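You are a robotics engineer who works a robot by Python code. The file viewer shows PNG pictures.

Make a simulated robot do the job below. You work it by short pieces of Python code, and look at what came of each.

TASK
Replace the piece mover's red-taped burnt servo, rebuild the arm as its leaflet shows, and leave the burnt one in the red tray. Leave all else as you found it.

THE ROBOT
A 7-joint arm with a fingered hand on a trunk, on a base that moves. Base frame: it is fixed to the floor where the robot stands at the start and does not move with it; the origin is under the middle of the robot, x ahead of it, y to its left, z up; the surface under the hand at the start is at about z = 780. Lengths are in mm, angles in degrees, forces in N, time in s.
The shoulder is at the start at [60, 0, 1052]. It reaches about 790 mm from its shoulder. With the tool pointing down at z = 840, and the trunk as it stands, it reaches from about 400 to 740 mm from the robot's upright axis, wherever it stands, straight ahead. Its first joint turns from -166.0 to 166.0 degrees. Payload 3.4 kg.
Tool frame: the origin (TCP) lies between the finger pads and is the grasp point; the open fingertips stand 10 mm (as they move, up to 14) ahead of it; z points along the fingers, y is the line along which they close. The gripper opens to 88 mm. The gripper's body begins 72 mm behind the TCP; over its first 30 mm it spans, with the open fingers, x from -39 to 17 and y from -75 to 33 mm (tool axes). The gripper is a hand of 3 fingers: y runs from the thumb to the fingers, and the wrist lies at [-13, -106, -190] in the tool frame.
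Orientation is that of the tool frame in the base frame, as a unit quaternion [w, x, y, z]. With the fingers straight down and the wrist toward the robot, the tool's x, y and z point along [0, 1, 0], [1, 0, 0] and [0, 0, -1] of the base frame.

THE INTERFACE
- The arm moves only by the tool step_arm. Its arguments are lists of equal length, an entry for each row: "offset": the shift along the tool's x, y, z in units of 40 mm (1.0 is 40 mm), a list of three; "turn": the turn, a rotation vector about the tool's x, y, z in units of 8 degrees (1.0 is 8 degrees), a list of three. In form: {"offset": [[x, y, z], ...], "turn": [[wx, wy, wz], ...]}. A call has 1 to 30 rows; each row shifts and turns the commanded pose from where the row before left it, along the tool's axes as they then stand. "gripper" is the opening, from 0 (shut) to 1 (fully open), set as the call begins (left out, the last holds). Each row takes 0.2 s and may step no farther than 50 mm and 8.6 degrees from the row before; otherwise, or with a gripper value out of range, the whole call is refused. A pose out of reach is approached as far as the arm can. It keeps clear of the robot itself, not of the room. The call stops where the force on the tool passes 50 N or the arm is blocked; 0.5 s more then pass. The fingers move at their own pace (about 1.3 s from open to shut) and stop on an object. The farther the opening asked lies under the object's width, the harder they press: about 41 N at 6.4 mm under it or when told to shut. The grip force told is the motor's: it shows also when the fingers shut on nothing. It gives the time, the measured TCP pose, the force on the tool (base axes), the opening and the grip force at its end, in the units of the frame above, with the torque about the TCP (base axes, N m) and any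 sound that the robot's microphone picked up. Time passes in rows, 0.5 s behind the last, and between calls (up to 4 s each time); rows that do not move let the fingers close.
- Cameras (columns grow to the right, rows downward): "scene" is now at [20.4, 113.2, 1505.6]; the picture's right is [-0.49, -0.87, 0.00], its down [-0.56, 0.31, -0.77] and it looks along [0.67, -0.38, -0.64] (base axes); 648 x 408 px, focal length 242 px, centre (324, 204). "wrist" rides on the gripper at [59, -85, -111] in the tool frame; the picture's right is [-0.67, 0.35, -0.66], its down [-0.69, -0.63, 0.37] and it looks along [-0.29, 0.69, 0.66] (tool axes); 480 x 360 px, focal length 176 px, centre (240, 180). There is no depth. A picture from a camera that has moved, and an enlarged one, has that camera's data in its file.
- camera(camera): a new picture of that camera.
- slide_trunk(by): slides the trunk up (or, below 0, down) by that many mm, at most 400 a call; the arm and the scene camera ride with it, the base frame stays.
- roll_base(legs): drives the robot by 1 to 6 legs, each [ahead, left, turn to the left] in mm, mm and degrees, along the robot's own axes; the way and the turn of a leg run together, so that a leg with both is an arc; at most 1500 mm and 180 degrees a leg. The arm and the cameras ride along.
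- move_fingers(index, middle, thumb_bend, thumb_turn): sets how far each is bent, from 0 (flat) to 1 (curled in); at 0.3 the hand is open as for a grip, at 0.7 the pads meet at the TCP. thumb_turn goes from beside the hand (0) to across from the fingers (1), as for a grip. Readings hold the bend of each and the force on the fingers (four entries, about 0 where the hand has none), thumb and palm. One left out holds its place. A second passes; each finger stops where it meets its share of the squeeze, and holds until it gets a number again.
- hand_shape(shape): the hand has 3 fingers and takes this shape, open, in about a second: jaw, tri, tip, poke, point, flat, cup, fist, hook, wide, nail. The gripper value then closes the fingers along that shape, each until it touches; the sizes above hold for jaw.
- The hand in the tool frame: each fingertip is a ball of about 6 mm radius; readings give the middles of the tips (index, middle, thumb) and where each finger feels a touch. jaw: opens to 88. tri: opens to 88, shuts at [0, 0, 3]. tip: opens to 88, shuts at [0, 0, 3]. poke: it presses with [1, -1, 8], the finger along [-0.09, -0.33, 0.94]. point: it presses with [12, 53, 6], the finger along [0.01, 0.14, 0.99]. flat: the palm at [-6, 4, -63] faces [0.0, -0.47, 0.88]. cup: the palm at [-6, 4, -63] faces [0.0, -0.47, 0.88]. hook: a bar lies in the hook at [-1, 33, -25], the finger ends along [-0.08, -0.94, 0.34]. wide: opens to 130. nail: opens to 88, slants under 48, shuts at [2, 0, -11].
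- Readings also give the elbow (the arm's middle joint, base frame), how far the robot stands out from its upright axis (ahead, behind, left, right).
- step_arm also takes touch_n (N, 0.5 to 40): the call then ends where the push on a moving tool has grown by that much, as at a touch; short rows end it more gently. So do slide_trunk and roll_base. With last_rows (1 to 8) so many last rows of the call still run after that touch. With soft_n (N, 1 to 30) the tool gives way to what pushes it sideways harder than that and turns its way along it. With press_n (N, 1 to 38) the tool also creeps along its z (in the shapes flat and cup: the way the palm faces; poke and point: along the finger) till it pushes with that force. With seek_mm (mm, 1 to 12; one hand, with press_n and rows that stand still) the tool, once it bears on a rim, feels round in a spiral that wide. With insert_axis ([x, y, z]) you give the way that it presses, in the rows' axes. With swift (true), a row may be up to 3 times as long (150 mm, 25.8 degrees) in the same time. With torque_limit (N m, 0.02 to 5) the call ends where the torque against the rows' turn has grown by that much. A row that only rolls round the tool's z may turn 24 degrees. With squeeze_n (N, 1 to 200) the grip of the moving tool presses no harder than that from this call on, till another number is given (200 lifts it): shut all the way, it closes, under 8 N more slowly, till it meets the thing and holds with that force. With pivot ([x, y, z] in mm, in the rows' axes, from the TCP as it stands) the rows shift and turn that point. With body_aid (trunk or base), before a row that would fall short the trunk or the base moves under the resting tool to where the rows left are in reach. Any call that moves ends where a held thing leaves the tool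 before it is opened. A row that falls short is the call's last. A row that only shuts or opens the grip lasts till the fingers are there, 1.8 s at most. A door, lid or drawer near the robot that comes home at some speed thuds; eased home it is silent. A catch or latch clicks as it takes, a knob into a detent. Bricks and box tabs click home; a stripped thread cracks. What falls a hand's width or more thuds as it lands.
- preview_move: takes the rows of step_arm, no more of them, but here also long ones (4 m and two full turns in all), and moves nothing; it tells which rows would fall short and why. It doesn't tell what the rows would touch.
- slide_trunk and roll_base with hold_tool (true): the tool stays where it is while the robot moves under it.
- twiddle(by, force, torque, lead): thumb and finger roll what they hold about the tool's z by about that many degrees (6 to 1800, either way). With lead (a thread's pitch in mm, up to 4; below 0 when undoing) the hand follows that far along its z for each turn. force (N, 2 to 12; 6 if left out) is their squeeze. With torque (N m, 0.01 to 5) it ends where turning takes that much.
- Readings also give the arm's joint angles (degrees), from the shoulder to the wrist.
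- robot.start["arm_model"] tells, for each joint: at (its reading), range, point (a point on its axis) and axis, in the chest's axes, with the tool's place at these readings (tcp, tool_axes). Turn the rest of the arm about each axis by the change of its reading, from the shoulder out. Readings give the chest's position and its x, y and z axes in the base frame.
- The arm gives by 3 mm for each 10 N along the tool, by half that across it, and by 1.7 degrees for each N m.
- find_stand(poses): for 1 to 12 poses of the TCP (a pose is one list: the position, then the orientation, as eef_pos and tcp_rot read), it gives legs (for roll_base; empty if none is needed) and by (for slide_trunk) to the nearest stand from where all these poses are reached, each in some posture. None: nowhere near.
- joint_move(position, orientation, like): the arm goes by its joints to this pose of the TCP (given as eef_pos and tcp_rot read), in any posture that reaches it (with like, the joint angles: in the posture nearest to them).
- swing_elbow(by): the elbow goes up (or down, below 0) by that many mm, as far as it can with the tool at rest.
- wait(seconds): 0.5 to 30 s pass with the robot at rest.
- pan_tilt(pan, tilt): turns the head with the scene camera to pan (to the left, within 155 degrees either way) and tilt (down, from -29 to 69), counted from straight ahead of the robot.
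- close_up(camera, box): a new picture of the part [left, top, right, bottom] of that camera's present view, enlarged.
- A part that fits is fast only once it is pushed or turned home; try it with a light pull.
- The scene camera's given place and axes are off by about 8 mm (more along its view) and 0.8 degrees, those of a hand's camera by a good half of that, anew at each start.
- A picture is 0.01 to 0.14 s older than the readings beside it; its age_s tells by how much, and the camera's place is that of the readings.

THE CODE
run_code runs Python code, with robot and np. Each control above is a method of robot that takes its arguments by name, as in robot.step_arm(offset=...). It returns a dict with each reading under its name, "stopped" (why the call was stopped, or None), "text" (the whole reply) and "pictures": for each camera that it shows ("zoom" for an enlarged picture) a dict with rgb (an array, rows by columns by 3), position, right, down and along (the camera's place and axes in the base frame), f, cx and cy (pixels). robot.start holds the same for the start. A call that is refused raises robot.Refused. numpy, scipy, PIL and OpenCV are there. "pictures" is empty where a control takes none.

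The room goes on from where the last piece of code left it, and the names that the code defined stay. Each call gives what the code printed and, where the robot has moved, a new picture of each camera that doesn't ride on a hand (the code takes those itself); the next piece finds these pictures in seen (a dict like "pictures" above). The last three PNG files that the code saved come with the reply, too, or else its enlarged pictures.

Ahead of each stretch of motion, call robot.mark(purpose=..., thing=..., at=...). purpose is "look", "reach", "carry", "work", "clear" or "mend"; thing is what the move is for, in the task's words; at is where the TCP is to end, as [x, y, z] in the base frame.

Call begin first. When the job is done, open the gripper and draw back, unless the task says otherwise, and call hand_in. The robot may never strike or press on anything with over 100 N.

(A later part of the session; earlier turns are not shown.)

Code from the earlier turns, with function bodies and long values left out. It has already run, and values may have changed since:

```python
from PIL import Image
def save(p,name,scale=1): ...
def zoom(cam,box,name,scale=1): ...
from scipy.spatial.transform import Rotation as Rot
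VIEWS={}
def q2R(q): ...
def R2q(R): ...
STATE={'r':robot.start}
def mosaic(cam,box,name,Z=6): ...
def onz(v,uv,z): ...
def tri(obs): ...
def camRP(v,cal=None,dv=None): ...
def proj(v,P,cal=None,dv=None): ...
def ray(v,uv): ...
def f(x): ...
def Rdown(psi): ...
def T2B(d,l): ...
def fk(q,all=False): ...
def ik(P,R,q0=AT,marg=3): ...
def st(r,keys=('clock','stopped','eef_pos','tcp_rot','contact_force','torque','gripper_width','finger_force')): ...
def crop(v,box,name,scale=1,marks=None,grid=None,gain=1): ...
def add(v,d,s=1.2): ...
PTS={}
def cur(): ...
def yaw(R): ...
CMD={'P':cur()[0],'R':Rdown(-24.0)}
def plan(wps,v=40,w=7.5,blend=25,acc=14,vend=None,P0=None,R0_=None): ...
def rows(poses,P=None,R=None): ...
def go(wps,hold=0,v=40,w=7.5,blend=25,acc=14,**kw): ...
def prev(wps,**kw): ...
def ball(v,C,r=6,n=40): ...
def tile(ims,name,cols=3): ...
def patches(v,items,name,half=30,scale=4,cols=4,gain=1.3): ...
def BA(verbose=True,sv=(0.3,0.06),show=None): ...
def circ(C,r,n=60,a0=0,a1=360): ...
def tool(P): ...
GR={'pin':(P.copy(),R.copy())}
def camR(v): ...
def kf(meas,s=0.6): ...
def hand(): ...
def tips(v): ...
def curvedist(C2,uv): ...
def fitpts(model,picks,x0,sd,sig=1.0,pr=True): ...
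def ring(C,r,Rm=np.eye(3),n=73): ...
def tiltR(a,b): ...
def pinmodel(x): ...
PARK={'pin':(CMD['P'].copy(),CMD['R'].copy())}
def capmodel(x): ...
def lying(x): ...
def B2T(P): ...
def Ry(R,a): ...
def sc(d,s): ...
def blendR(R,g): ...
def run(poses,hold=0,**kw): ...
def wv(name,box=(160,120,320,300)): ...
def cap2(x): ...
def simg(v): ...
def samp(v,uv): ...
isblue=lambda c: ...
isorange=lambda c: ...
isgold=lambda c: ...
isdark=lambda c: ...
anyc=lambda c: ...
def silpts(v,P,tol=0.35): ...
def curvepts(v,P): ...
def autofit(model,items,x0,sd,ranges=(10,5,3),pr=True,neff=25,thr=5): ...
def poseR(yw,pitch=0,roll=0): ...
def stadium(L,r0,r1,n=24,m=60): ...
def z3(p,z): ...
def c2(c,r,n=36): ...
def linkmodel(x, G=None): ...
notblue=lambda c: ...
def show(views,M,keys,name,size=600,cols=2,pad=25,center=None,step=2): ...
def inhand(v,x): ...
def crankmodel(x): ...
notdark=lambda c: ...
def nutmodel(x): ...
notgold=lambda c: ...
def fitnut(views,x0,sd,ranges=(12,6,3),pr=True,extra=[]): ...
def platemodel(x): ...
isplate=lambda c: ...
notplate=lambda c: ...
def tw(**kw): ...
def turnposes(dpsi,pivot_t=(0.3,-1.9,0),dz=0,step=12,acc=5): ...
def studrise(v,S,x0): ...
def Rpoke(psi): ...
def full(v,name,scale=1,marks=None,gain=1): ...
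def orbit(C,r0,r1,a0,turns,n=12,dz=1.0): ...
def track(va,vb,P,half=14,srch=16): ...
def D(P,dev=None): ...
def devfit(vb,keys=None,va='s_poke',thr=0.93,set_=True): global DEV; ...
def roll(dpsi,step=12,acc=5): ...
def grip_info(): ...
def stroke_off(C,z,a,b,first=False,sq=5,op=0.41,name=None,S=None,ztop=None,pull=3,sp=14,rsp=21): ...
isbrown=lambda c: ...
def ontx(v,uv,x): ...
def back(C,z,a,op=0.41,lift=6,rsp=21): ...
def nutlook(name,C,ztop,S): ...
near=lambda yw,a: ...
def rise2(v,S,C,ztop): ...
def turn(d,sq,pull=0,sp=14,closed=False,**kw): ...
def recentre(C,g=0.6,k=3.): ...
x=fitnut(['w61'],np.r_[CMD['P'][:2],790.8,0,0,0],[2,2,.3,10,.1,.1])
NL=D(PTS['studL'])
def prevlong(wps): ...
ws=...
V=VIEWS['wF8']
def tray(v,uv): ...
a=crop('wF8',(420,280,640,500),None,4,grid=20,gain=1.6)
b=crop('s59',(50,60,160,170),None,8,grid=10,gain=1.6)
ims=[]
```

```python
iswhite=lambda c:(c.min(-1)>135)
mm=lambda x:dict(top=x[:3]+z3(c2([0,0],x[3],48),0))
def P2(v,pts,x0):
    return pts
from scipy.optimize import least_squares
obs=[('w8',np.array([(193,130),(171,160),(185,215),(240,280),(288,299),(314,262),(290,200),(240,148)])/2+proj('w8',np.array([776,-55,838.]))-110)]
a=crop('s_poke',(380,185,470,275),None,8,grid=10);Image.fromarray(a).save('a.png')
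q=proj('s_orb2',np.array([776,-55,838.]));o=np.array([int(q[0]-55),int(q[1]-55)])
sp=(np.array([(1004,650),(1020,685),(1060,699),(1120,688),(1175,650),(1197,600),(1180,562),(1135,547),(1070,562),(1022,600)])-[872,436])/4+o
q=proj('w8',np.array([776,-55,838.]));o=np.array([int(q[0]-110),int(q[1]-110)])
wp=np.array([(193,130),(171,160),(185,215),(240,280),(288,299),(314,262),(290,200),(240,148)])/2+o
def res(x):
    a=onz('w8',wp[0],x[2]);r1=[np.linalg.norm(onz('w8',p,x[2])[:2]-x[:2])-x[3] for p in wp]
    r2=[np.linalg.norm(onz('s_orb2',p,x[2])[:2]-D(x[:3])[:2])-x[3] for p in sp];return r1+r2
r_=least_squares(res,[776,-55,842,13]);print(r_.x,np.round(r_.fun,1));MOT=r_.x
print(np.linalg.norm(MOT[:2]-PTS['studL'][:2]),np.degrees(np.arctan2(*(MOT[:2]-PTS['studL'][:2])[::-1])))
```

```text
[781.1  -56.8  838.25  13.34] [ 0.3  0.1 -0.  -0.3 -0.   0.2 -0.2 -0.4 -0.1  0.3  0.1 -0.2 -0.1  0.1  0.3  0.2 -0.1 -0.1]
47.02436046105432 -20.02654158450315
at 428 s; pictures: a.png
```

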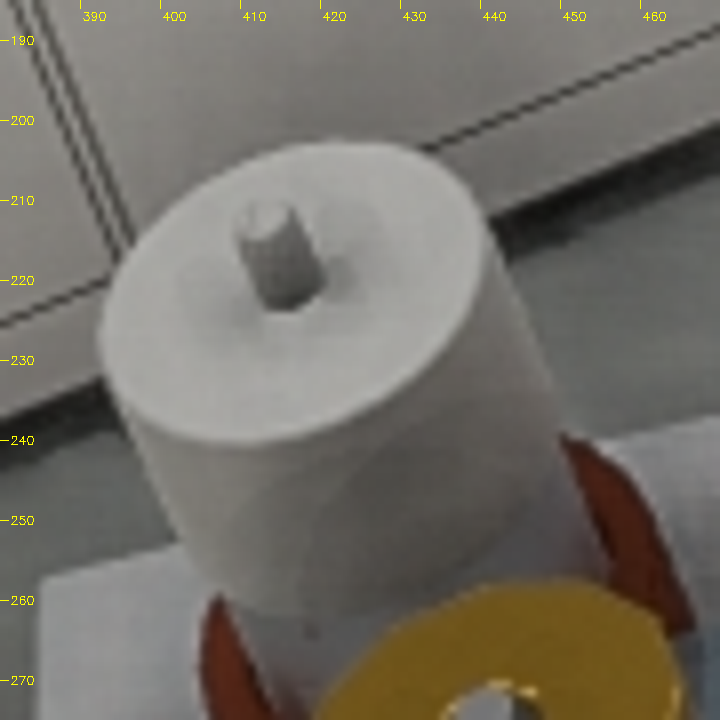

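```python
ws=[(np.r_[CMD['P'][:2],872],Rdown(-20)),(np.r_[NL[:2],874],Rdown(-60)),(np.r_[NL[:2],840],Rdown(-60))]
prevlong(ws+[(np.r_[NL[:2],840],Rdown(p)) for p in np.arange(-70,-131,-5)])
prevlong(ws+[(np.r_[NL[:2],840],Rdown(p)) for p in [-90,-60,-30,0,30,60,70,75,80,85,90]])
```

```text
would fall short: row 2, 3, 4, 5, 6, 7, 8, 9, 10, 11, 12, 13, 14, 15, 16 (row 2: joint 7 at its end (1 is at the shoulder); short by 81.0 mm and 12.0 degrees; no clear posture reaches the last pose from here; it does with the base 100.0 mm ahead and 0.0 to the left; it does with the tool turned by [3.0, -30.0, 0.0] degrees about the base axes; with body_aid the robot looks for a place from which the rows are in reach)
fingertips at the last pose, as now bent (base frame): [[721.0, -60.0, 837.0], [732.0, -35.0, 880.0], [753.0, -23.0, 838.0]]
would fall short: row 2, 3, 4, 5, 6, 14 (row 2: joint 7 at its end (1 is at the shoulder); short by 81.0 mm and 12.0 degrees; no clear posture reaches the last pose from here; it does with the base 100.0 mm ahead and 0.0 to the left; it does with the tool turned by [0.0, -30.0, 0.0] degrees about the base axes; with body_aid the robot looks for a place from which the rows are in reach)
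fingertips at the last pose, as now bent (base frame): [[736.0, -18.0, 837.0], [744.0, -45.0, 880.0], [736.0, -67.0, 838.0]]
at 428 s; pictures: scene
```

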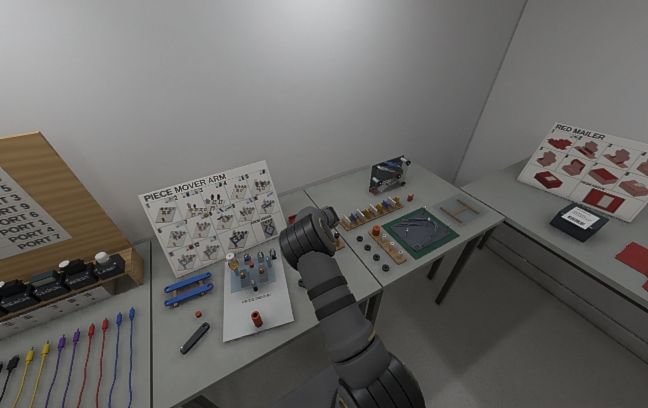

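```python
am=robot.start['arm_model'];print(am)
print(STATE['r']['joint angles'])
base=[(np.r_[CMD['P'][:2],872],Rdown(-10))]
for p0 in (18,-10,-30):
    prevlong(base+[(np.r_[NL[:2],874],Rdown(p0))]+[(np.r_[NL[:2],860],Rdown(p)) for p in np.arange(-40,-111,-10)])
```

```text
{'at': [12.99, -6.07, 11.88, 137.84, 8.8, 11.22, -8.83], 'range': [[-164.0, 164.0], [-84.0, 118.0], [-147.0, 147.0], [2.0, 147.0], [-164.0, 164.0], [-115.0, 115.0], [-172.0, 172.0]], 'point': [[60.5, -0.5, -153.2], [60.6, -0.6, 0.3], [52.6, 1.2, 78.0], [68.0, 4.9, 262.8], [164.7, 2.0, 221.8], [321.8, -4.2, 80.7], [363.9, -4.2, 24.8]], 'axis': [[-0.0005, 0.0005, -1.0], [0.2249, 0.9744, 0.0004], [-0.1025, 0.0232, 0.9945], [0.0206, 0.9996, -0.0212], [0.7435, -0.0295, -0.6681], [0.1226, 0.9881, 0.0928], [0.6013, 0.0004, -0.799]], 'slides': [False, False, False, False, False, False, False], 'tcp': [427.6, 8.6, -109.1], 'tool_axes': [[0.0, 1.0, 0.0005], [1.0, 0.0, -0.0006], [-0.0006, 0.0005, -1.0]]}
[-2.9, 58.9, -33.7, 83.1, -89.6, -37.5, 88.4]
would fall short: row 4, 5, 6, 7, 8, 9, 10 (row 4: joint 7 at its end (1 is at the shoulder); short by 2.0 mm and 11.0 degrees; another posture of the arm reaches the last pose; with body_aid the robot looks for a place from which the rows are in reach)
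fingertips at the last pose, as now bent (base frame): [[728.0, -65.0, 857.0], [730.0, -36.0, 900.0], [745.0, -19.0, 858.0]]
would fall short: row 4, 5, 6, 7, 8, 9, 10 (row 4: joint 7 at its end (1 is at the shoulder); short by 1.0 mm and 11.0 degrees; another posture of the arm reaches the last pose; with body_aid the robot looks for a place from which the rows are in reach)
fingertips at the last pose, as now bent (base frame): [[728.0, -65.0, 857.0], [730.0, -36.0, 900.0], [745.0, -19.0, 858.0]]
would fall short: row 4, 5, 6, 7, 8, 9, 10 (row 4: joint 7 at its end (1 is at the shoulder); short by 2.0 mm and 11.0 degrees; another posture of the arm reaches the last pose; with body_aid the robot looks for a place from which the rows are in reach)
fingertips at the last pose, as now bent (base frame): [[728.0, -65.0, 857.0], [730.0, -36.0, 900.0], [745.0, -19.0, 858.0]]
at 428 s; pictures: scene
```

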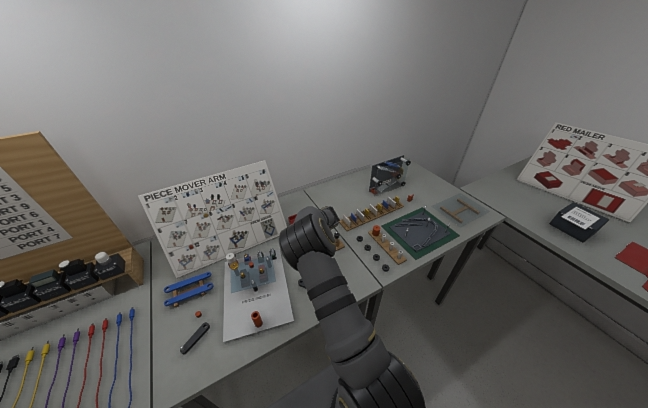

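```python
def pv(ws):
    off,tr=rows(ws);t=robot.preview_move(offset=off,turn=tr)['text'].split('\n')[0];return t[:150]
P0=CMD['P']
for mid,pm in [((620,-230),-60),((600,-200),-70),((630,-150),-80),((600,-100),-60),((620,-260),-90)]:
    ws=[(np.r_[P0[:2],850],Rdown(-20)),(np.r_[mid,876],Rdown(pm)),(np.r_[NL[:2],876],Rdown(-90)),(np.r_[NL[:2],840],Rdown(-90))]+[(np.r_[NL[:2],840],Rdown(p)) for p in [-60,-30,0,30,60,70,80,0,-80,-90,-95,-100]]
    print(mid,pm,pv(ws))
```

```text
(620, -230) -60 would fall short: row 3, 4, 5, 6, 13, 14, 15, 16 (row 3: joint 7 at its end (1 is at the shoulder); short by 197.0 mm and 27.0 degrees; another postur
(600, -200) -70 would fall short: row 2, 3, 4, 5, 6, 13, 14, 15, 16 (row 2: joint 7 at its end (1 is at the shoulder); short by 6.0 mm and 3.0 degrees; another postur
(630, -150) -80 would fall short: row 2, 3, 4, 5, 6, 13, 14, 15, 16 (row 2: joint 7 at its end (1 is at the shoulder); short by 45.0 mm and 18.0 degrees; another post
(600, -100) -60 would fall short: row 2, 3, 4, 5, 6, 13, 14, 15, 16 (row 2: joint 7 at its end (1 is at the shoulder); short by 9.0 mm and 2.0 degrees; another postur
(620, -260) -90 would fall short: row 2, 3, 4, 5, 6, 13, 14, 15, 16 (row 2: joint 7 at its end (1 is at the shoulder); short by 16.0 mm and 23.0 degrees; another post
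at 428 s; pictures: scene
```

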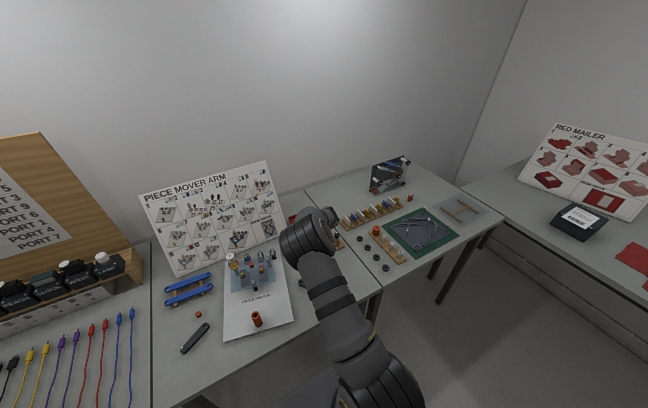

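```python
AP=np.array(am['point']);AA=np.array(am['axis']);AA/=np.linalg.norm(AA,axis=1)[:,None];AT=np.array(am['at']);RNG=np.array(am['range'])
def fk(q,allp=False):
    r=STATE['r'];Cc=np.array(r['chest position']);Rc=np.array(r['chest axes']).T
    R=np.eye(3);t=np.zeros(3);pts=[];axs=[]
    for i in range(7):
        pts.append(Cc+Rc@(R@AP[i]+t));axs.append(Rc@R@AA[i])
        Ri=Rot.from_rotvec(AA[i]*np.radians(q[i]-AT[i])).as_matrix();t=R@(AP[i]-Ri@AP[i])+t;R=R@Ri
    P=Cc+Rc@(R@np.array(am['tcp'])+t);Rt=Rc@R@np.array(am['tool_axes']).T
    return (P,Rt,np.array(pts),np.array(axs)) if allp else (P,Rt)
q0=np.array(STATE['r']['joint angles']);print(fk(q0),cur())
def ik(P,R,q,j3=None,w=0.02):
    q0=np.array(q,float)
    def f(x):
        p,r=fk(x);e=np.r_[p-P,np.degrees(Rot.from_matrix(r@R.T).as_rotvec())*5]
        return np.r_[e,(x[2]-j3)*3] if j3 is not None else np.r_[e,w*(x-q0)]
    s=least_squares(f,q0);return s.x,np.linalg.norm(s.fun[:6])
for z in (792,870):
  q=q0.copy()
  for j3 in (-50,-34,-20,-10,0,10,20,40):
    q,e=ik(np.r_[CMD['P'][:2],z],CMD['R'],q,j3);print(z,q.round(0),round(e,1),fk(q,True)[2][3].round(0))
```

```text
(array([ 634.57, -300.12,  790.95]), array([[ 0.25,  0.97,  0.  ],
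       [ 0.97, -0.25,  0.  ],
       [ 0.  , -0.  , -1.  ]])) (array([ 633.9, -299.2,  792.1]), array([[ 0.25,  0.97,  0.  ],
       [ 0.97, -0.25,  0.  ],
       [ 0.  ,  0.  , -1.  ]]))
792 [-13.  66. -50.  84. -77. -47.  90.] 0.0 [ 434.  -29. 1134.]
792 [ -3.  59. -34.  84. -89. -37.  88.] 0.0 [ 411.  -58. 1162.]
792 [   6.   55.  -20.   84. -100.  -30.   89.] 0.0 [ 389.  -83. 1176.]
792 [  13.   53.  -10.   84. -109.  -25.   92.] 0.0 [ 373. -100. 1181.]
792 [  21.   52.    0.   84. -120.  -20.   97.] 0.0 [ 357. -117. 1182.]
792 [  28.   53.   10.   84. -136.  -16.  107.] 0.0 [ 341. -133. 1181.]
792 [  35.   55.   20.   84. -158.  -14.  123.] 0.0 [ 325. -149. 1176.]
792 [  48.   61.   40.   84. -217.  -15.  169.] 0.0 [ 289. -180. 1154.]
870 [-13.  54. -50.  85. -93. -48.  99.] 0.0 [ 411.  -24. 1185.]
870 [  -3.   47.  -34.   85. -105.  -39.  101.] 0.0 [ 386.  -49. 1207.]
870 [   6.   44.  -20.   85. -117.  -33.  105.] 0.0 [ 366.  -69. 1217.]
870 [  13.   42.  -10.   85. -126.  -29.  109.] 0.0 [ 352.  -83. 1220.]
870 [  21.   42.   -0.   85. -136.  -26.  115.] 0.0 [ 338.  -97. 1221.]
870 [  28.   42.   10.   85. -149.  -23.  123.] 0.0 [ 324. -111. 1220.]
870 [  35.   44.   20.   85. -164.  -22.  133.] 0.0 [ 310. -125. 1217.]
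870 [  49.   49.   40.   85. -201.  -22.  160.] 0.0 [ 281. -155. 1200.]
at 428 s; pictures: none, as the robot has not moved
```

```python
qs,e=ik(np.r_[CMD['P'][:2],885],CMD['R'],q0,-34);print(qs.round(0),e)
for ps in (-85,-90,-95):
  for j3 in (-40,-20,0,20):
    qe,e=ik(np.r_[NL[:2],885],Rdown(ps),[-30,55,j3,70,-20,65,105],j3)
    pp=np.array([fk(qs+(qe-qs)*t)[0] for t in np.linspace(0,1,11)]);tl=[np.degrees(np.arccos(-fk(qs+(qe-qs)*t)[1][2,2])) for t in np.linspace(0,1,11)]
    print(ps,qe.round(0),round(e,1),'zmin',pp[:,2].min().round(0),'mid',pp[[3,5,7]].round(0).tolist(),'tilt',round(max(tl)))
```

```text
[  -3.   45.  -34.   85. -108.  -39.  103.] 7.823382057443057e-11
code131:5: RuntimeWarning: invalid value encountered in arccos
  pp=np.array([fk(qs+(qe-qs)*t)[0] for t in np.linspace(0,1,11)]);tl=[np.degrees(np.arccos(-fk(qs+(qe-qs)*t)[1][2,2])) for t in np.linspace(0,1,11)]
-85 [-48.  59. -40.  65.  -4.  61.  88.] 0.0 zmin 885.0 mid [[751.0, -300.0, 938.0], [780.0, -270.0, 954.0], [778.0, -208.0, 939.0]] tilt 27
-85 [-37.  54. -20.  65. -24.  63.  97.] 0.0 zmin 885.0 mid [[756.0, -286.0, 932.0], [788.0, -251.0, 945.0], [788.0, -192.0, 931.0]] tilt 25
-85 [-26.  52.   0.  65. -41.  67. 105.] 0.0 zmin 885.0 mid [[758.0, -275.0, 920.0], [792.0, -238.0, 930.0], [792.0, -179.0, 919.0]] tilt 23
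-85 [-15.  54.  20.  65. -57.  73. 110.] 0.0 zmin 885.0 mid [[758.0, -266.0, 902.0], [794.0, -225.0, 908.0], [794.0, -167.0, 901.0]] tilt 21
-90 [-47.  61. -40.  60.  -3.  66.  92.] 0.0 zmin 885.0 mid [[753.0, -307.0, 942.0], [781.0, -279.0, 958.0], [779.0, -215.0, 942.0]] tilt 28
-90 [-37.  56. -20.  60. -22.  68. 100.] 0.0 zmin 885.0 mid [[759.0, -292.0, 935.0], [791.0, -259.0, 949.0], [790.0, -198.0, 934.0]] tilt 26
-90 [-26.  54.   0.  60. -39.  72. 107.] 0.0 zmin 885.0 mid [[762.0, -280.0, 923.0], [797.0, -243.0, 933.0], [795.0, -184.0, 921.0]] tilt 24
-90 [-15.  56.  20.  60. -55.  77. 113.] 0.0 zmin 885.0 mid [[764.0, -268.0, 905.0], [800.0, -227.0, 911.0], [798.0, -169.0, 903.0]] tilt 22
-95 [-45.  63. -40.  55.  -2.  71.  95.] 0.0 zmin 885.0 mid [[755.0, -315.0, 946.0], [782.0, -288.0, 964.0], [780.0, -223.0, 946.0]] tilt 29
-95 [-36.  59. -20.  55. -21.  73. 103.] 0.0 zmin 885.0 mid [[763.0, -298.0, 938.0], [795.0, -266.0, 953.0], [791.0, -204.0, 936.0]] tilt 27
-95 [-26.  57.   0.  55. -38.  76. 110.] 0.0 zmin 885.0 mid [[767.0, -284.0, 926.0], [802.0, -248.0, 937.0], [798.0, -188.0, 923.0]] tilt 25
-95 [-16.  59.  20.  55. -54.  81. 115.] 0.0 zmin 885.0 mid [[770.0, -270.0, 908.0], [807.0, -230.0, 916.0], [803.0, -172.0, 906.0]] tilt 23
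at 428 s; pictures: none, as the robot has not moved
```

```python
good=[]
for mid in [(560,-200),(540,-160),(580,-120),(560,-100),(600,-60),(620,-50),(520,-200),(570,-240)]:
  for pm in (-15,-35,-50,-65):
    for zz in (868,):
        ws=[(np.r_[P0[:2],835],Rdown(-15)),(np.r_[mid,zz],Rdown(pm)),(np.r_[NL[:2],872],Rdown(-90)),(np.r_[NL[:2],840],Rdown(-90))]+[(np.r_[NL[:2],840],Rdown(p)) for p in [-30,30,80,0,-90]]
        t=pv(ws)
        if 'every' in t: good.append((mid,pm))
        print(mid,pm,t[:70])
print(good)
```

```text
(560, -200) -15 would fall short: row 3, 4, 5, 9 (row 3: joint 7 at its end (1 is at t
(560, -200) -35 every row is in reach
(560, -200) -50 would fall short: row 3, 4, 5, 9 (row 3: joint 7 at its end (1 is at t
(560, -200) -65 would fall short: row 3, 4, 5, 9 (row 3: joint 7 at its end (1 is at t
(540, -160) -15 every row is in reach
(540, -160) -35 every row is in reach
(540, -160) -50 every row is in reach
(540, -160) -65 would fall short: row 3, 4, 5, 9 (row 3: joint 7 at its end (1 is at t
(580, -120) -15 every row is in reach
(580, -120) -35 every row is in reach
(580, -120) -50 would fall short: row 3, 4, 5, 9 (row 3: joint 7 at its end (1 is at t
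(580, -120) -65 would fall short: row 2, 3, 4, 5, 9 (row 2: joint 7 at its end (1 is a
(560, -100) -15 every row is in reach
(560, -100) -35 every row is in reach
(560, -100) -50 every row is in reach
(560, -100) -65 would fall short: row 2, 3, 4, 5, 9 (row 2: joint 7 at its end (1 is a
(600, -60) -15 every row is in reach
(600, -60) -35 every row is in reach
(600, -60) -50 would fall short: row 3, 4, 5, 9 (row 3: joint 7 at its end (1 is at t
(600, -60) -65 would fall short: row 2, 3, 4, 5, 9 (row 2: joint 7 at its end (1 is a
(620, -50) -15 every row is in reach
(620, -50) -35 would fall short: row 3, 4, 5, 9 (row 3: joint 7 at its end (1 is at t
(620, -50) -50 would fall short: row 3, 4, 5, 9 (row 3: joint 7 at its end (1 is at t
(620, -50) -65 would fall short: row 2, 3, 4, 5, 9 (row 2: joint 7 at its end (1 is a
(520, -200) -15 every row is in reach
(520, -200) -35 every row is in reach
(520, -200) -50 every row is in reach
(520, -200) -65 would fall short: row 3, 4, 5, 9 (row 3: joint 7 at its end (1 is at t
(570, -240) -15 would fall short: row 3, 4, 5, 9 (row 3: joint 7 at its end (1 is at t
(570, -240) -35 would fall short: row 3, 4, 5, 9 (row 3: joint 7 at its end (1 is at t
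(570, -240) -50 would fall short: row 3, 4, 5, 9 (row 3: joint 7 at its end (1 is at t
(570, -240) -65 would fall short: row 3, 4, 5, 9 (row 3: joint 7 at its end (1 is at t
[((560, -200), -35), ((540, -160), -15), ((540, -160), -35), ((540, -160), -50), ((580, -120), -15), ((580, -120), -35), ((560, -100), -15), ((560, -100), -35), ((560, -100), -50), ((600, -60), -15), ((600, -60), -35), ((620, -50), -15), ((520, -200), -15), ((520, -200), -35), ((520, -200), -50)]
at 428 s; pictures: scene
```

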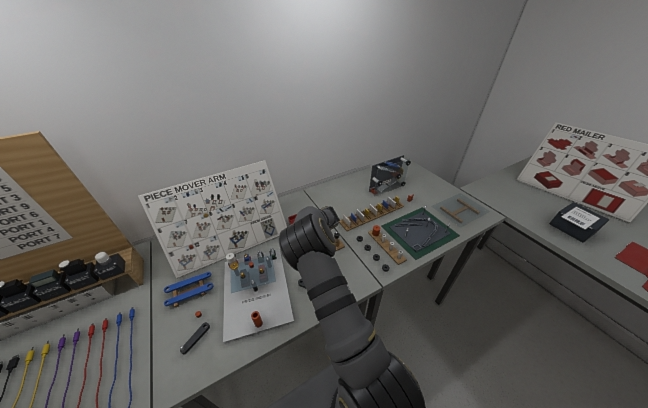

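```python
wps=[(np.r_[P0[:2],835],Rdown(-15)),(np.array([585.,-110,872]),Rdown(-22)),(np.r_[NL[:2],874],Rdown(-90)),(np.r_[NL[:2],859],Rdown(-90))]
ps=plan(wps,v=42,w=8,blend=[20,40,10]);print(len(ps))
t=pv(ps+[(np.r_[NL[:2],840],Rdown(p)) for p in [-90,-30,30,80,0,-90]][:30-len(ps)]);print(t)
assert 'every' in t
robot.mark(purpose='reach',thing='left rear thumb nut',at=[float(NL[0]),float(NL[1]),840])
r=run(ps);hand()
v=wv('w62');print(studrise('w62',PTS['studL'],[NL[0],NL[1],839.7,0,0,0]));full('w62','a.png',marks=[proj('w62',NL)])
```

```text
18
every row is in reach
t 432.4 stop: None | P [736.1 -42.2 858.2] est [736.06 -42.31 858.36] yaw -90.00 tilt [-0.11 -0.11] err [ 0.19  0.52 -0.8 ] F [0.  0.3 0.5] T [0.01, -0.03, 0.0] w 35.9 ff 0.2
{'shape': 'tip', 'bend': [0.53, 0.93, 0.54, 1.0], 'finger forces': [0.0, 0.0, 0.0, 0.0, 0.0, 0.0], 'fingertips': [[-0.3, 24.1, 3.5], [-7.6, -4.3, -39.4], [0.4, -25.5, 2.8]], 'joint angles': [-29.6, 57.8, -6.4, 60.2, -34.5, 68.1, 107.1], "joints allow a turn about the tool's z of": [20.0, -170.0], 'trunk travel left (down, up)': [-525.0, 65.0]}
(np.float64(839.885925156295), np.float64(-6.176108696672763), array([735.67, -43.33,   1.98]))
at 432 s; pictures: scene, a.png
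```

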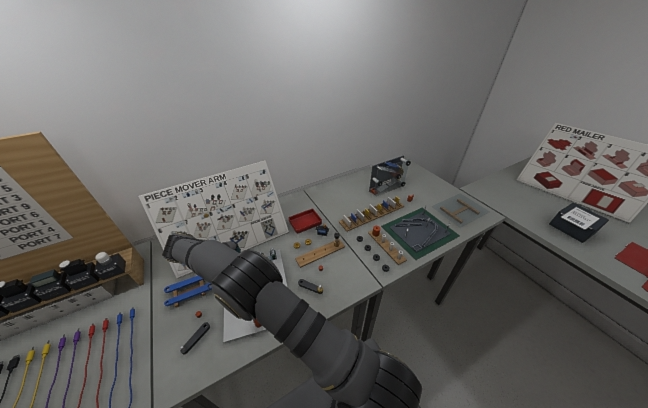

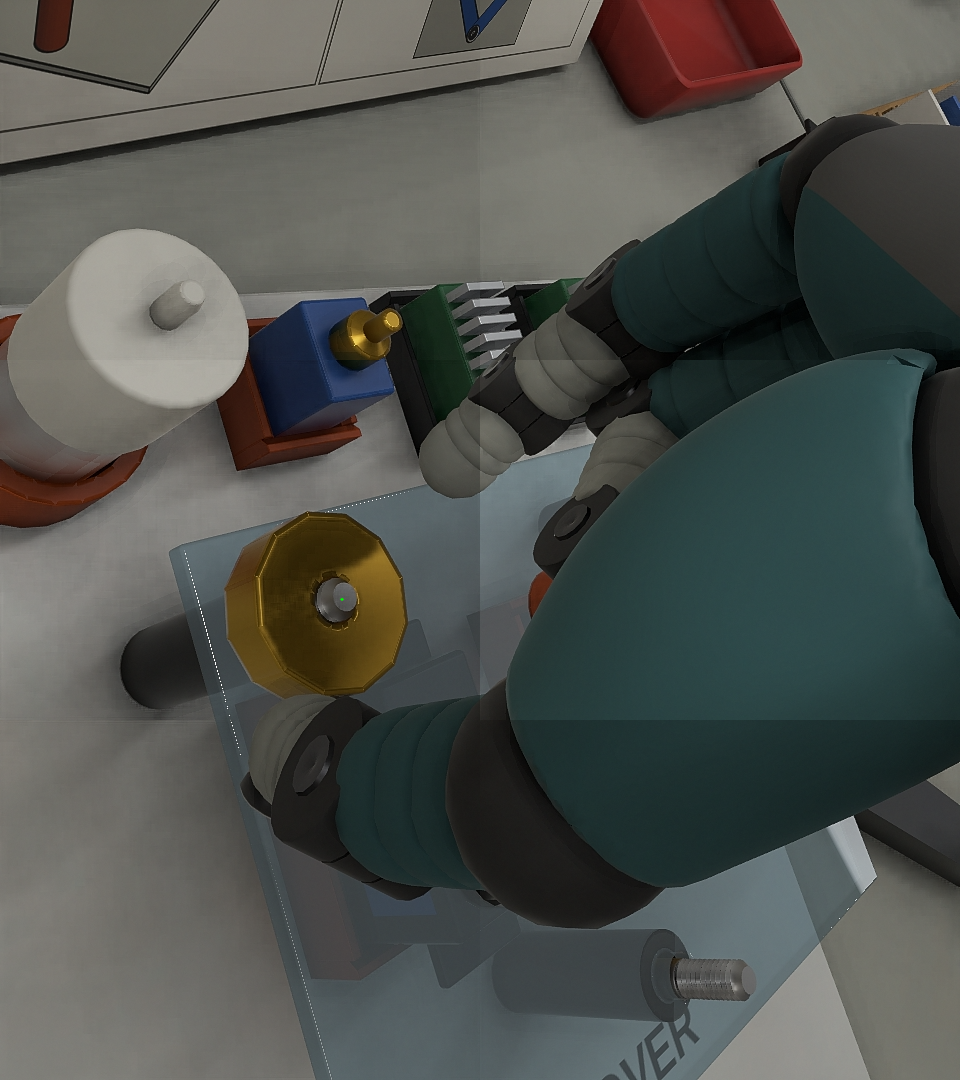

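```python
CL=np.array([735.8,-43.1])
r=go([(np.r_[CL,840.1],Rdown(-100))],v=10,acc=5,touch_n=4);assert not r['stopped']
robot.mark(purpose='work',thing='left rear thumb nut',at=[735.8,-43.1,843.5])
r=turn(177,6,sp=12);assert not r['stopped']
zt=839.88+.48
wv('wL0');print('   ',zt,rise2('wL0',PTS['studL'],CL,zt))
recentre(CL,0.5)
back(CL,zt+0.2,-102)
r=turn(179,3.5);zt+=0.49;assert not r['stopped']
wv('wL1');print('   ',zt,rise2('wL1',PTS['studL'],CL,zt))
ims=[]
for i in range(2):
    q=proj(f'wL{i}',np.r_[CL,841]);ims.append(crop(f'wL{i}',(q[0]-130,q[1]-130,q[0]+130,q[1]+130),None,2,gain=1.3)[:516,:516])
Image.fromarray(np.hstack(ims)).save('a.png')
s=mosaic('scene',[160,220,376,356],'s63');devfit('s63',set_=False)
```

```text
t 433.8 stop: None | P [736.5 -44.8 839.4] est [736.02 -43.64 839.88] yaw -100.33 tilt [-0.02 -0.23] err [ 0.7 -1.7 -0.7] F [-0.3  0.   0.3] T [0.03, 0.02, 0.02] w 35.9 ff 0.1
t 435.5 stop: None | P [736.3 -44.9 839.7] est [736.09 -43.95 839.83] yaw -100.33 tilt [-0.02 -0.23] err [ 0.28 -1.26 -0.18] F [-0.31 -0.11  1.41] T [-0.02, -0.01, 0.03] w 22.1 ff 5.6
  >> ['touch: [[1.3, 11.9, 2.1], -, [-0.1, -12.8, 2.5]]']
t 440.1 stop: None | P [736.4 -44.7 839.9] est [736.21 -44.23 839.86] yaw 76.79 tilt [-0.01 -0.11] err [ 0.31 -0.75  0.07] F [0.6 0.  0.9] T [0.02, 0.02, -0.07] w 20.9 ff 5.9
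  >> ['touch: [[-0.1, 13.3, 3.4], -, [0.9, -12.0, 2.4]]']
   tips [-0.1, 16.2, 3.0] [2.1, -16.1, 2.2] touch [[-0.1, 13.3, 3.4], None, [0.9, -12.0, 2.4]] ff 5.2 0.1 J [15.5, 87.2, 76.5, 36.5, -40.4, 79.7, -85.9] 
    840.36 (np.float64(26.135392137255), [(26.3, 839.77), (26.0, 839.77), (3.6, 841.06)])
t 443.5 stop: None | P [735.4 -43.7 840. ] est [735.63 -43.35 840.33] yaw -102.06 tilt [-0.1   0.13] err [-0.4  -0.6  -0.56] F [-0.6 -0.1  1.1] T [-0.03, 0.05, -0.03] w 33.9 ff 0.1
t 444.9 stop: None | P [735.  -43.7 840.4] est [735.45 -43.45 840.35] yaw -102.06 tilt [ 0. -0.] err [-0.63 -0.35  0.07] F [-0.85  0.2   1.84] T [-0.04, 0.04, 0.0] w 18.5 ff 3.5
  >> ['touch: [[0.9, 11.6, 4.2], -, [0.8, -12.8, 2.8]]']
t 448.5 stop: None | P [735.8 -44.  840.4] est [735.59 -43.67 840.37] yaw 77.03 tilt [0.15 0.33] err [ 0.35 -0.55  0.05] F [-0.2 -0.4  1.1] T [-0.03, 0.02, -0.03] w 16.3 ff 3.5
  >> ['touch: [[0.2, 13.1, 4.1], -, [1.8, -14.1, 3.6]]']
   tips [-0.2, 16.7, 4.2] [0.7, -17.2, 2.8] touch [[0.2, 13.1, 4.1], None, [1.8, -14.1, 3.6]] ff 3.4 0.1 J [15.9, 87.7, 77.2, 36.9, -40.8, 79.7, -86.3] 
    840.85 (np.float64(26.09380516962405), [(28.2, 839.81), (5.6, 840.95), (5.1, 841.94)])
dev [-1.17 -1.43 -0.5 ] fixed off [0.06 0.01 0.  ] 4 {'bFL': np.float64(0.05), 'bFR': np.float64(0.08), 'post': np.float64(0.06), 'txt': np.float64(0.05), 'txt2': np.float64(0.05)}
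at 449 s; pictures: scene, a.png
```

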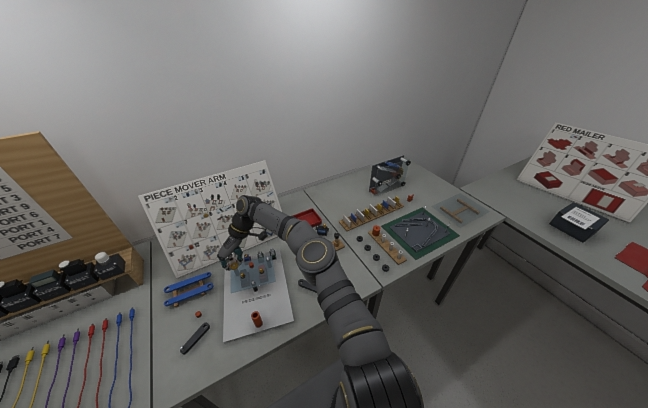

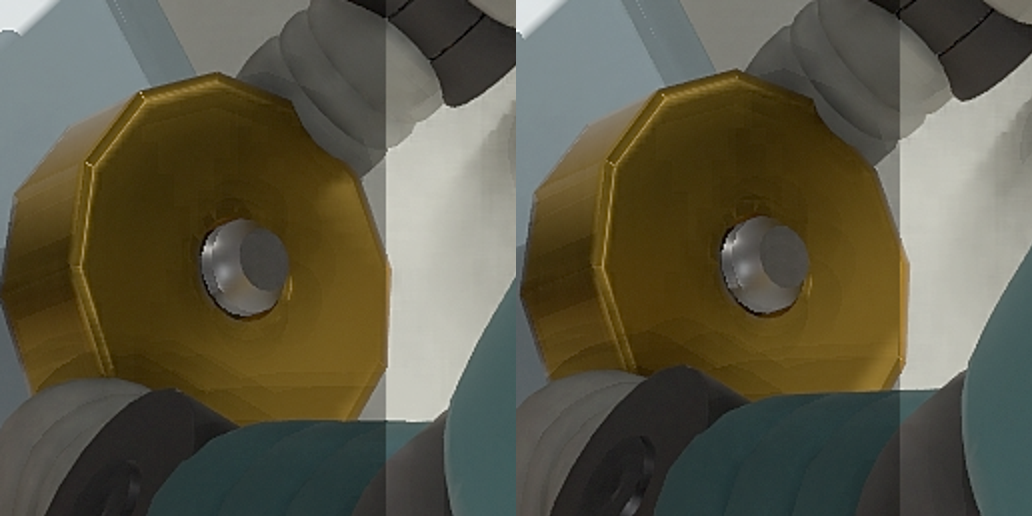

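```python
recentre(CL,0.5)
back(CL,839.9,-101)
r=turn(55,12,sp=8);assert not r['stopped']
wv('wL2');print('   ',rise2('wL2',PTS['studL'],CL,840))
crop('wL2',(260,400,620,760),'a.png',2,gain=1.3)
```

```text
t 452.0 stop: None | P [735.1 -43.5 839.6] est [735.51 -43.26 839.78] yaw -100.78 tilt [ 0.11 -0.01] err [-0.7 -0.4 -0.3] F [-0.6  0.4  1.3] T [-0.04, 0.0, -0.03] w 35.5 ff 0.0
t 453.6 stop: None | P [734.9 -43.3 839.8] est [735.33 -43.28 839.78] yaw -100.78 tilt [ 0.1  -0.12] err [-0.61 -0.04  0.02] F [-0.69  0.3   1.5 ] T [-0.04, -0.02, -0.05] w 20.6 ff 11.9
  >> ['touch: [[0.9, 12.3, 2.7], -, [0.0, -12.1, 2.3]]']
t 455.7 stop: None | P [737.5 -40.8 840.3] est [735.33 -43.28 839.78] yaw -45.95 tilt [-0.04  0.11] err [2.17 2.48 0.52] F [4.3 4.4 0. ] T [0.04, 0.03, -0.1] w 20.6 ff 12.0
  >> ['touch: [[-0.1, 13.8, 3.3], -, [2.1, -11.8, 2.9]]']
   tips [0.9, 16.1, 2.6] [3.2, -13.8, 1.7] touch [[-0.1, 13.8, 3.3], None, [2.1, -11.8, 2.9]] ff 9.6 0.1 J [-17.9, 44.4, 5.0, 88.0, -59.2, 32.5, 90.0] 
    (np.float64(27.470678484172463), [(54.6, 840.01), (54.8, 840.02), (54.5, 840.02)])
at 456 s; pictures: scene, a.png
```

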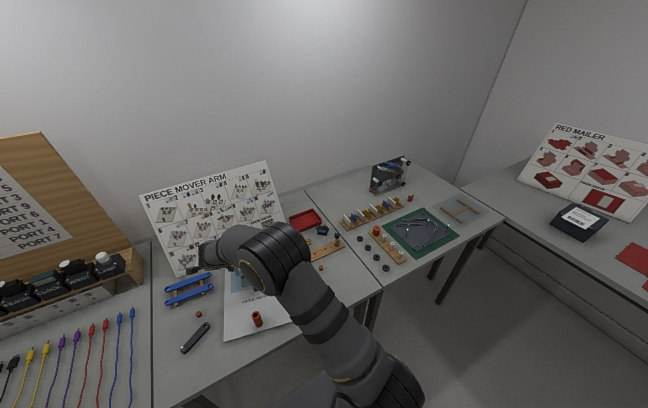

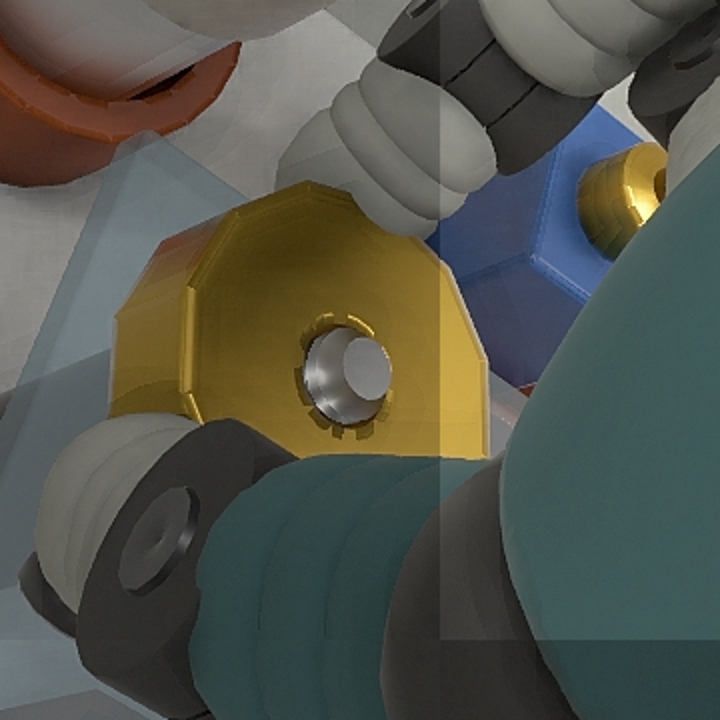

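```python
r=st(robot.wait(seconds=1));print(r['text'][:900])
s=mosaic('scene',[160,220,376,356],'s64');devfit('s64',set_=False)
crop(s,(330,170,600,400),'a.png',4,gain=1.3)
```

```text
{'clock': 456.7, 'stopped': None, 'eef_pos': [737.5, -40.5, 840.3], 'tcp_rot': [-0.001, 0.927, 0.375, 0.001], 'contact_force': [5.7, 4.1, -0.2], 'torque': [0.05, -0.02, -0.1], 'gripper_width': 20.6, 'finger_force': 11.8}
  >> ['mean force: [5.38, 4.24, 0.48]', 'touch: [[0.1, 13.0, 4.1], -, [1.2, -11.5, 3.4]]']
clock: 456.7
eef_pos: [737.5, -40.5, 840.3]
tcp_rot: [-0.001, 0.927, 0.375, 0.001]
contact_force: [5.7, 4.1, -0.2]
mean force: [5.38, 4.24, 0.48]
torque: [0.05, -0.02, -0.1]
gripper_width: 20.6
finger_force: 11.8
shape: tip
bend: [0.61, 1.0, 0.62, 1.0]
finger forces: [10.6, 0.0, 0.0, 0.0, 13.9, 0.0]
fingertips: [[0.9, 16.1, 2.6], [-7.2, -0.4, -49.5], [2.1, -13.3, 2.1]]
touch: [[0.1, 13.0, 4.1], -, [1.2, -11.5, 3.4]]
joint angles: [-17.9, 44.3, 5.0, 88.2, -59.3, 32.3, 90.1]
elbow: [402.1, 21.4, 1214.3]
trunk travel left (down, up): [-525.0, 65.0]
robot x, y, heading: [138.3, 69.0, -23.9]
stands out: [629.0, 270.0, 277.0, 273.0]
chest position: [141.4, 70.6, 1051.3]
chest axes: [[0.9139, -0.406, -0.0004], [0.406, 0.9139, -0.0016], [0.001, 0.0013, 1.0]]
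head pan, tilt: [-29.3, 39.8]
dev [-1.09 -1.4  -0.48] fixed off [ 0.08 -0.02  0.  ] 4 {'bFL': np.float64(0.05), 'post': np.float64(0.07), 'txt': np.float64(0.07)}
at 457 s; pictures: scene, a.png
```

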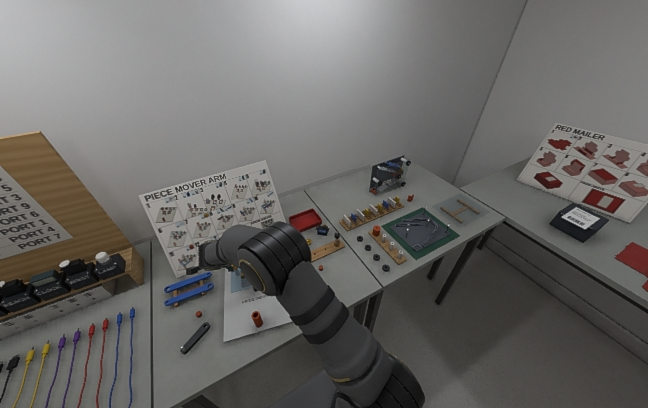

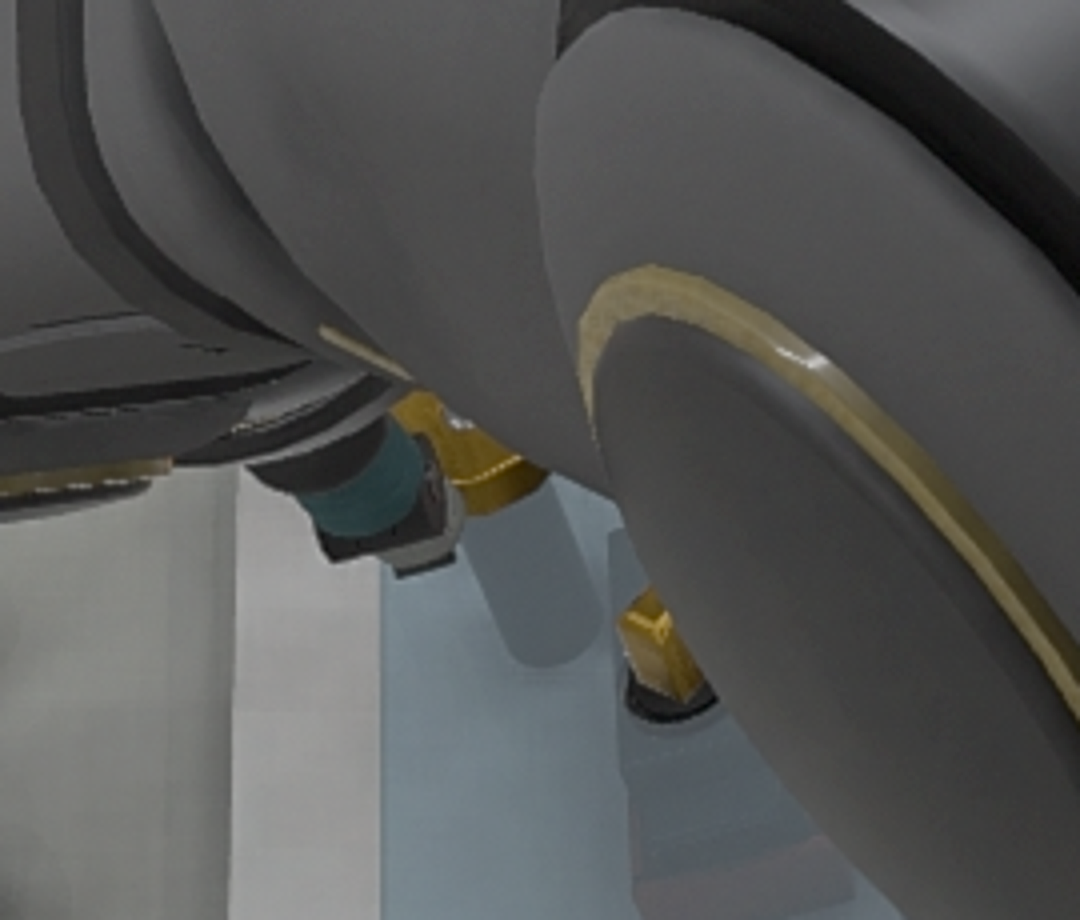

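```python
r=run([(CMD['P'],CMD['R']),(np.r_[CL,840.2],Rdown(-40)),(np.r_[CL,840.2],Rdown(-33.5))],gripper=0.38)
r=run([],hold=1,gripper=0,squeeze_n=12);grip_info()
wv('wL3');print('   ',rise2('wL3',PTS['studL'],CL,840))
crop('wL3',(260,400,620,760),'a.png',2,gain=1.3)
```

```text
t 459.2 stop: None | P [735.9 -42.2 840.8] est [735.83 -42.87 840.35] yaw -33.64 tilt [-0.05 -0.16] err [0.1 0.9 0.6] F [ 0.3 -0.2  1. ] T [0.03, 0.03, 0.0] w 33.8 ff 0.1
t 460.9 stop: None | P [735.5 -42.2 840.9] est [735.76 -42.73 840.47] yaw -33.64 tilt [-0.1  -0.05] err [-0.33  0.67  0.55] F [-0.54  0.45  1.69] T [0.03, 0.03, -0.03] w 20.7 ff 12.3
  >> ['touch: [[1.7, 13.1, 3.2], -, [-0.2, -12.5, 2.7]]']
   tips [1.2, 15.8, 3.0] [0.5, -15.5, 1.6] touch [[1.7, 13.1, 3.2], None, [-0.2, -12.5, 2.7]] ff 10.9 0.1 J [-13.6, 42.4, 6.8, 91.9, -61.7, 23.3, 80.2] 
    (np.float64(26.228770415126647), [(41.9, 839.94), (43.5, 839.99), (42.9, 839.99)])
at 461 s; pictures: scene, a.png
```

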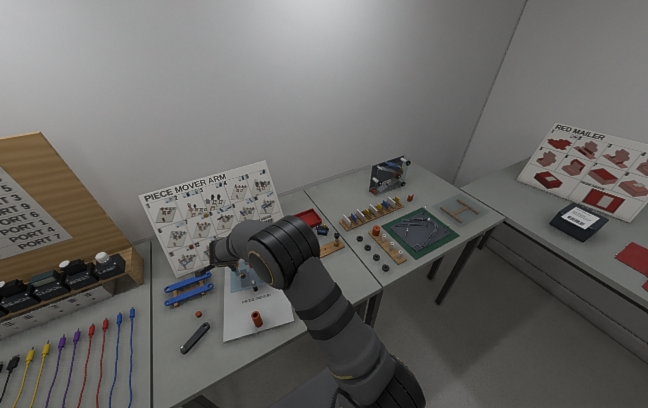

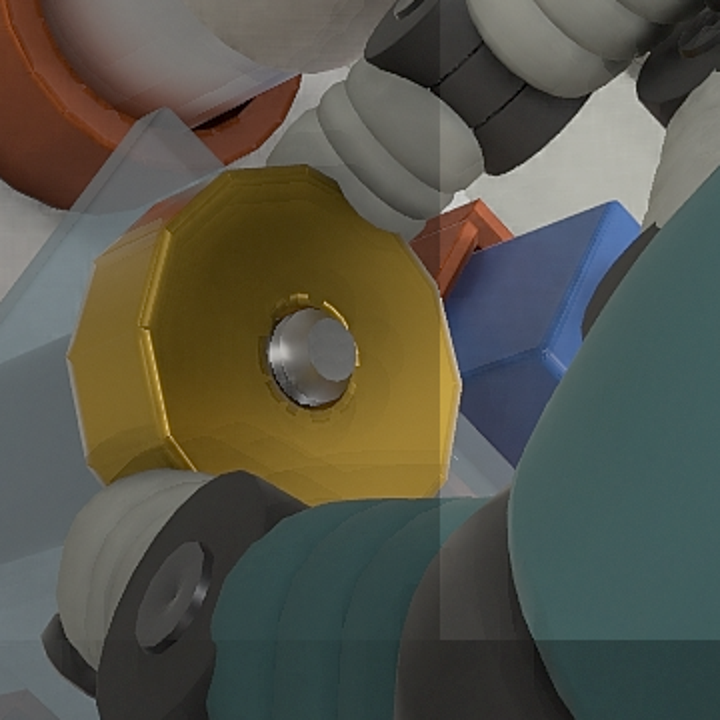

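```python
r=run([],hold=1,gripper=0,squeeze_n=24);grip_info()
r=run(roll(22,4,3),torque_limit=0.5);grip_info()
wv('wL4');print('   ',rise2('wL4',PTS['studL'],CL,840))
crop('wL4',(260,400,620,760),'a.png',2,gain=1.3)
```

```text
t 461.5 stop: None | P [735.5 -41.9 840.8] est [735.9  -42.67 840.4 ] yaw -33.54 tilt [0. 0.] err [-0.48  0.91  0.47] F [-0.5   0.96  1.43] T [-0.01, -0.01, 0.0] w 18.2 ff 24.2
  >> ['touch: [[0.1, 13.1, 3.1], -, [-0.5, -12.7, 1.8]]']
   tips [0.2, 14.7, 2.8] [0.1, -15.0, 2.2] touch [[0.1, 13.1, 3.1], None, [-0.5, -12.7, 1.8]] ff 22.0 0.0 J [-13.7, 42.4, 6.7, 91.9, -61.8, 23.2, 80.3] 
t 463.5 stop: None | P [735.5 -45.  840.8] est [735.9  -42.67 840.4 ] yaw -11.45 tilt [-0.1  -0.23] err [-0.4  -2.33  0.4 ] F [-1.8 -2.  -0.4] T [-0.04, 0.0, -0.19] w 18.2 ff 23.9
  >> ['touch: [[1.3, 13.3, 2.7], -, [3.6, -11.6, 1.7]]']
   tips [0.2, 14.7, 2.8] [3.6, -15.0, 2.0] touch [[1.3, 13.3, 2.7], None, [3.6, -11.6, 1.7]] ff 24.7 0.0 J [2.8, 43.2, 21.1, 93.8, -59.7, 13.8, 50.6] 
    (np.float64(2.495836455274818), [(25.8, 839.95), (25.8, 839.95), (25.0, 839.93)])
at 464 s; pictures: scene, a.png
```

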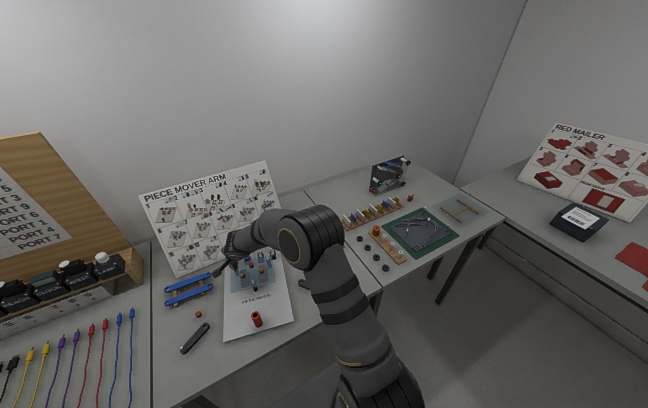

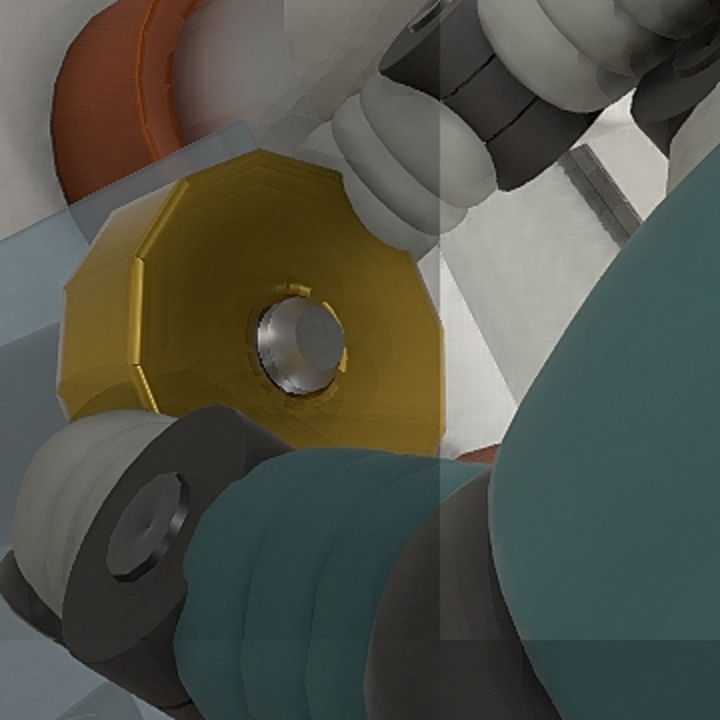

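```python
r=run(roll(22,4,3),torque_limit=0.4);grip_info()
wv('wL5');print('   ',rise2('wL5',PTS['studL'],CL,840),fitnut(['wL5'],[CL[0],CL[1],840,0,0,0],[2,2,.1,10,.1,.1]))
crop('wL5',(260,400,620,760),'a.png',2,gain=1.3)
```

```text
t 465.6 stop: None | P [735.2 -41.2 839.5] est [735.9  -42.67 840.4 ] yaw 10.30 tilt [-0.01  0.16] err [-0.7   1.47 -0.9 ] F [-1.4  3.2  0.3] T [0.02, -0.04, -0.03] w 18.2 ff 24.0
  >> ['touch: [[1.6, 12.9, 3.1], -, [-2.6, -11.8, 2.4]]']
   tips [2.2, 14.8, 3.0] [-3.9, -15.3, 1.8] touch [[1.6, 12.9, 3.1], None, [-2.6, -11.8, 2.4]] ff 22.7 0.0 J [26.3, 56.2, 49.3, 89.6, -53.9, 20.7, 8.1] 
nut [735.63 -42.65 840.   -11.47   0.     0.  ] 34.2
    (np.float64(18.353587359114286), [(28.0, 839.93), (29.2, 840.04), (28.9, 840.05)]) [735.63 -42.65 840.   -11.47   0.     0.  ]
at 466 s; pictures: scene, a.png
```

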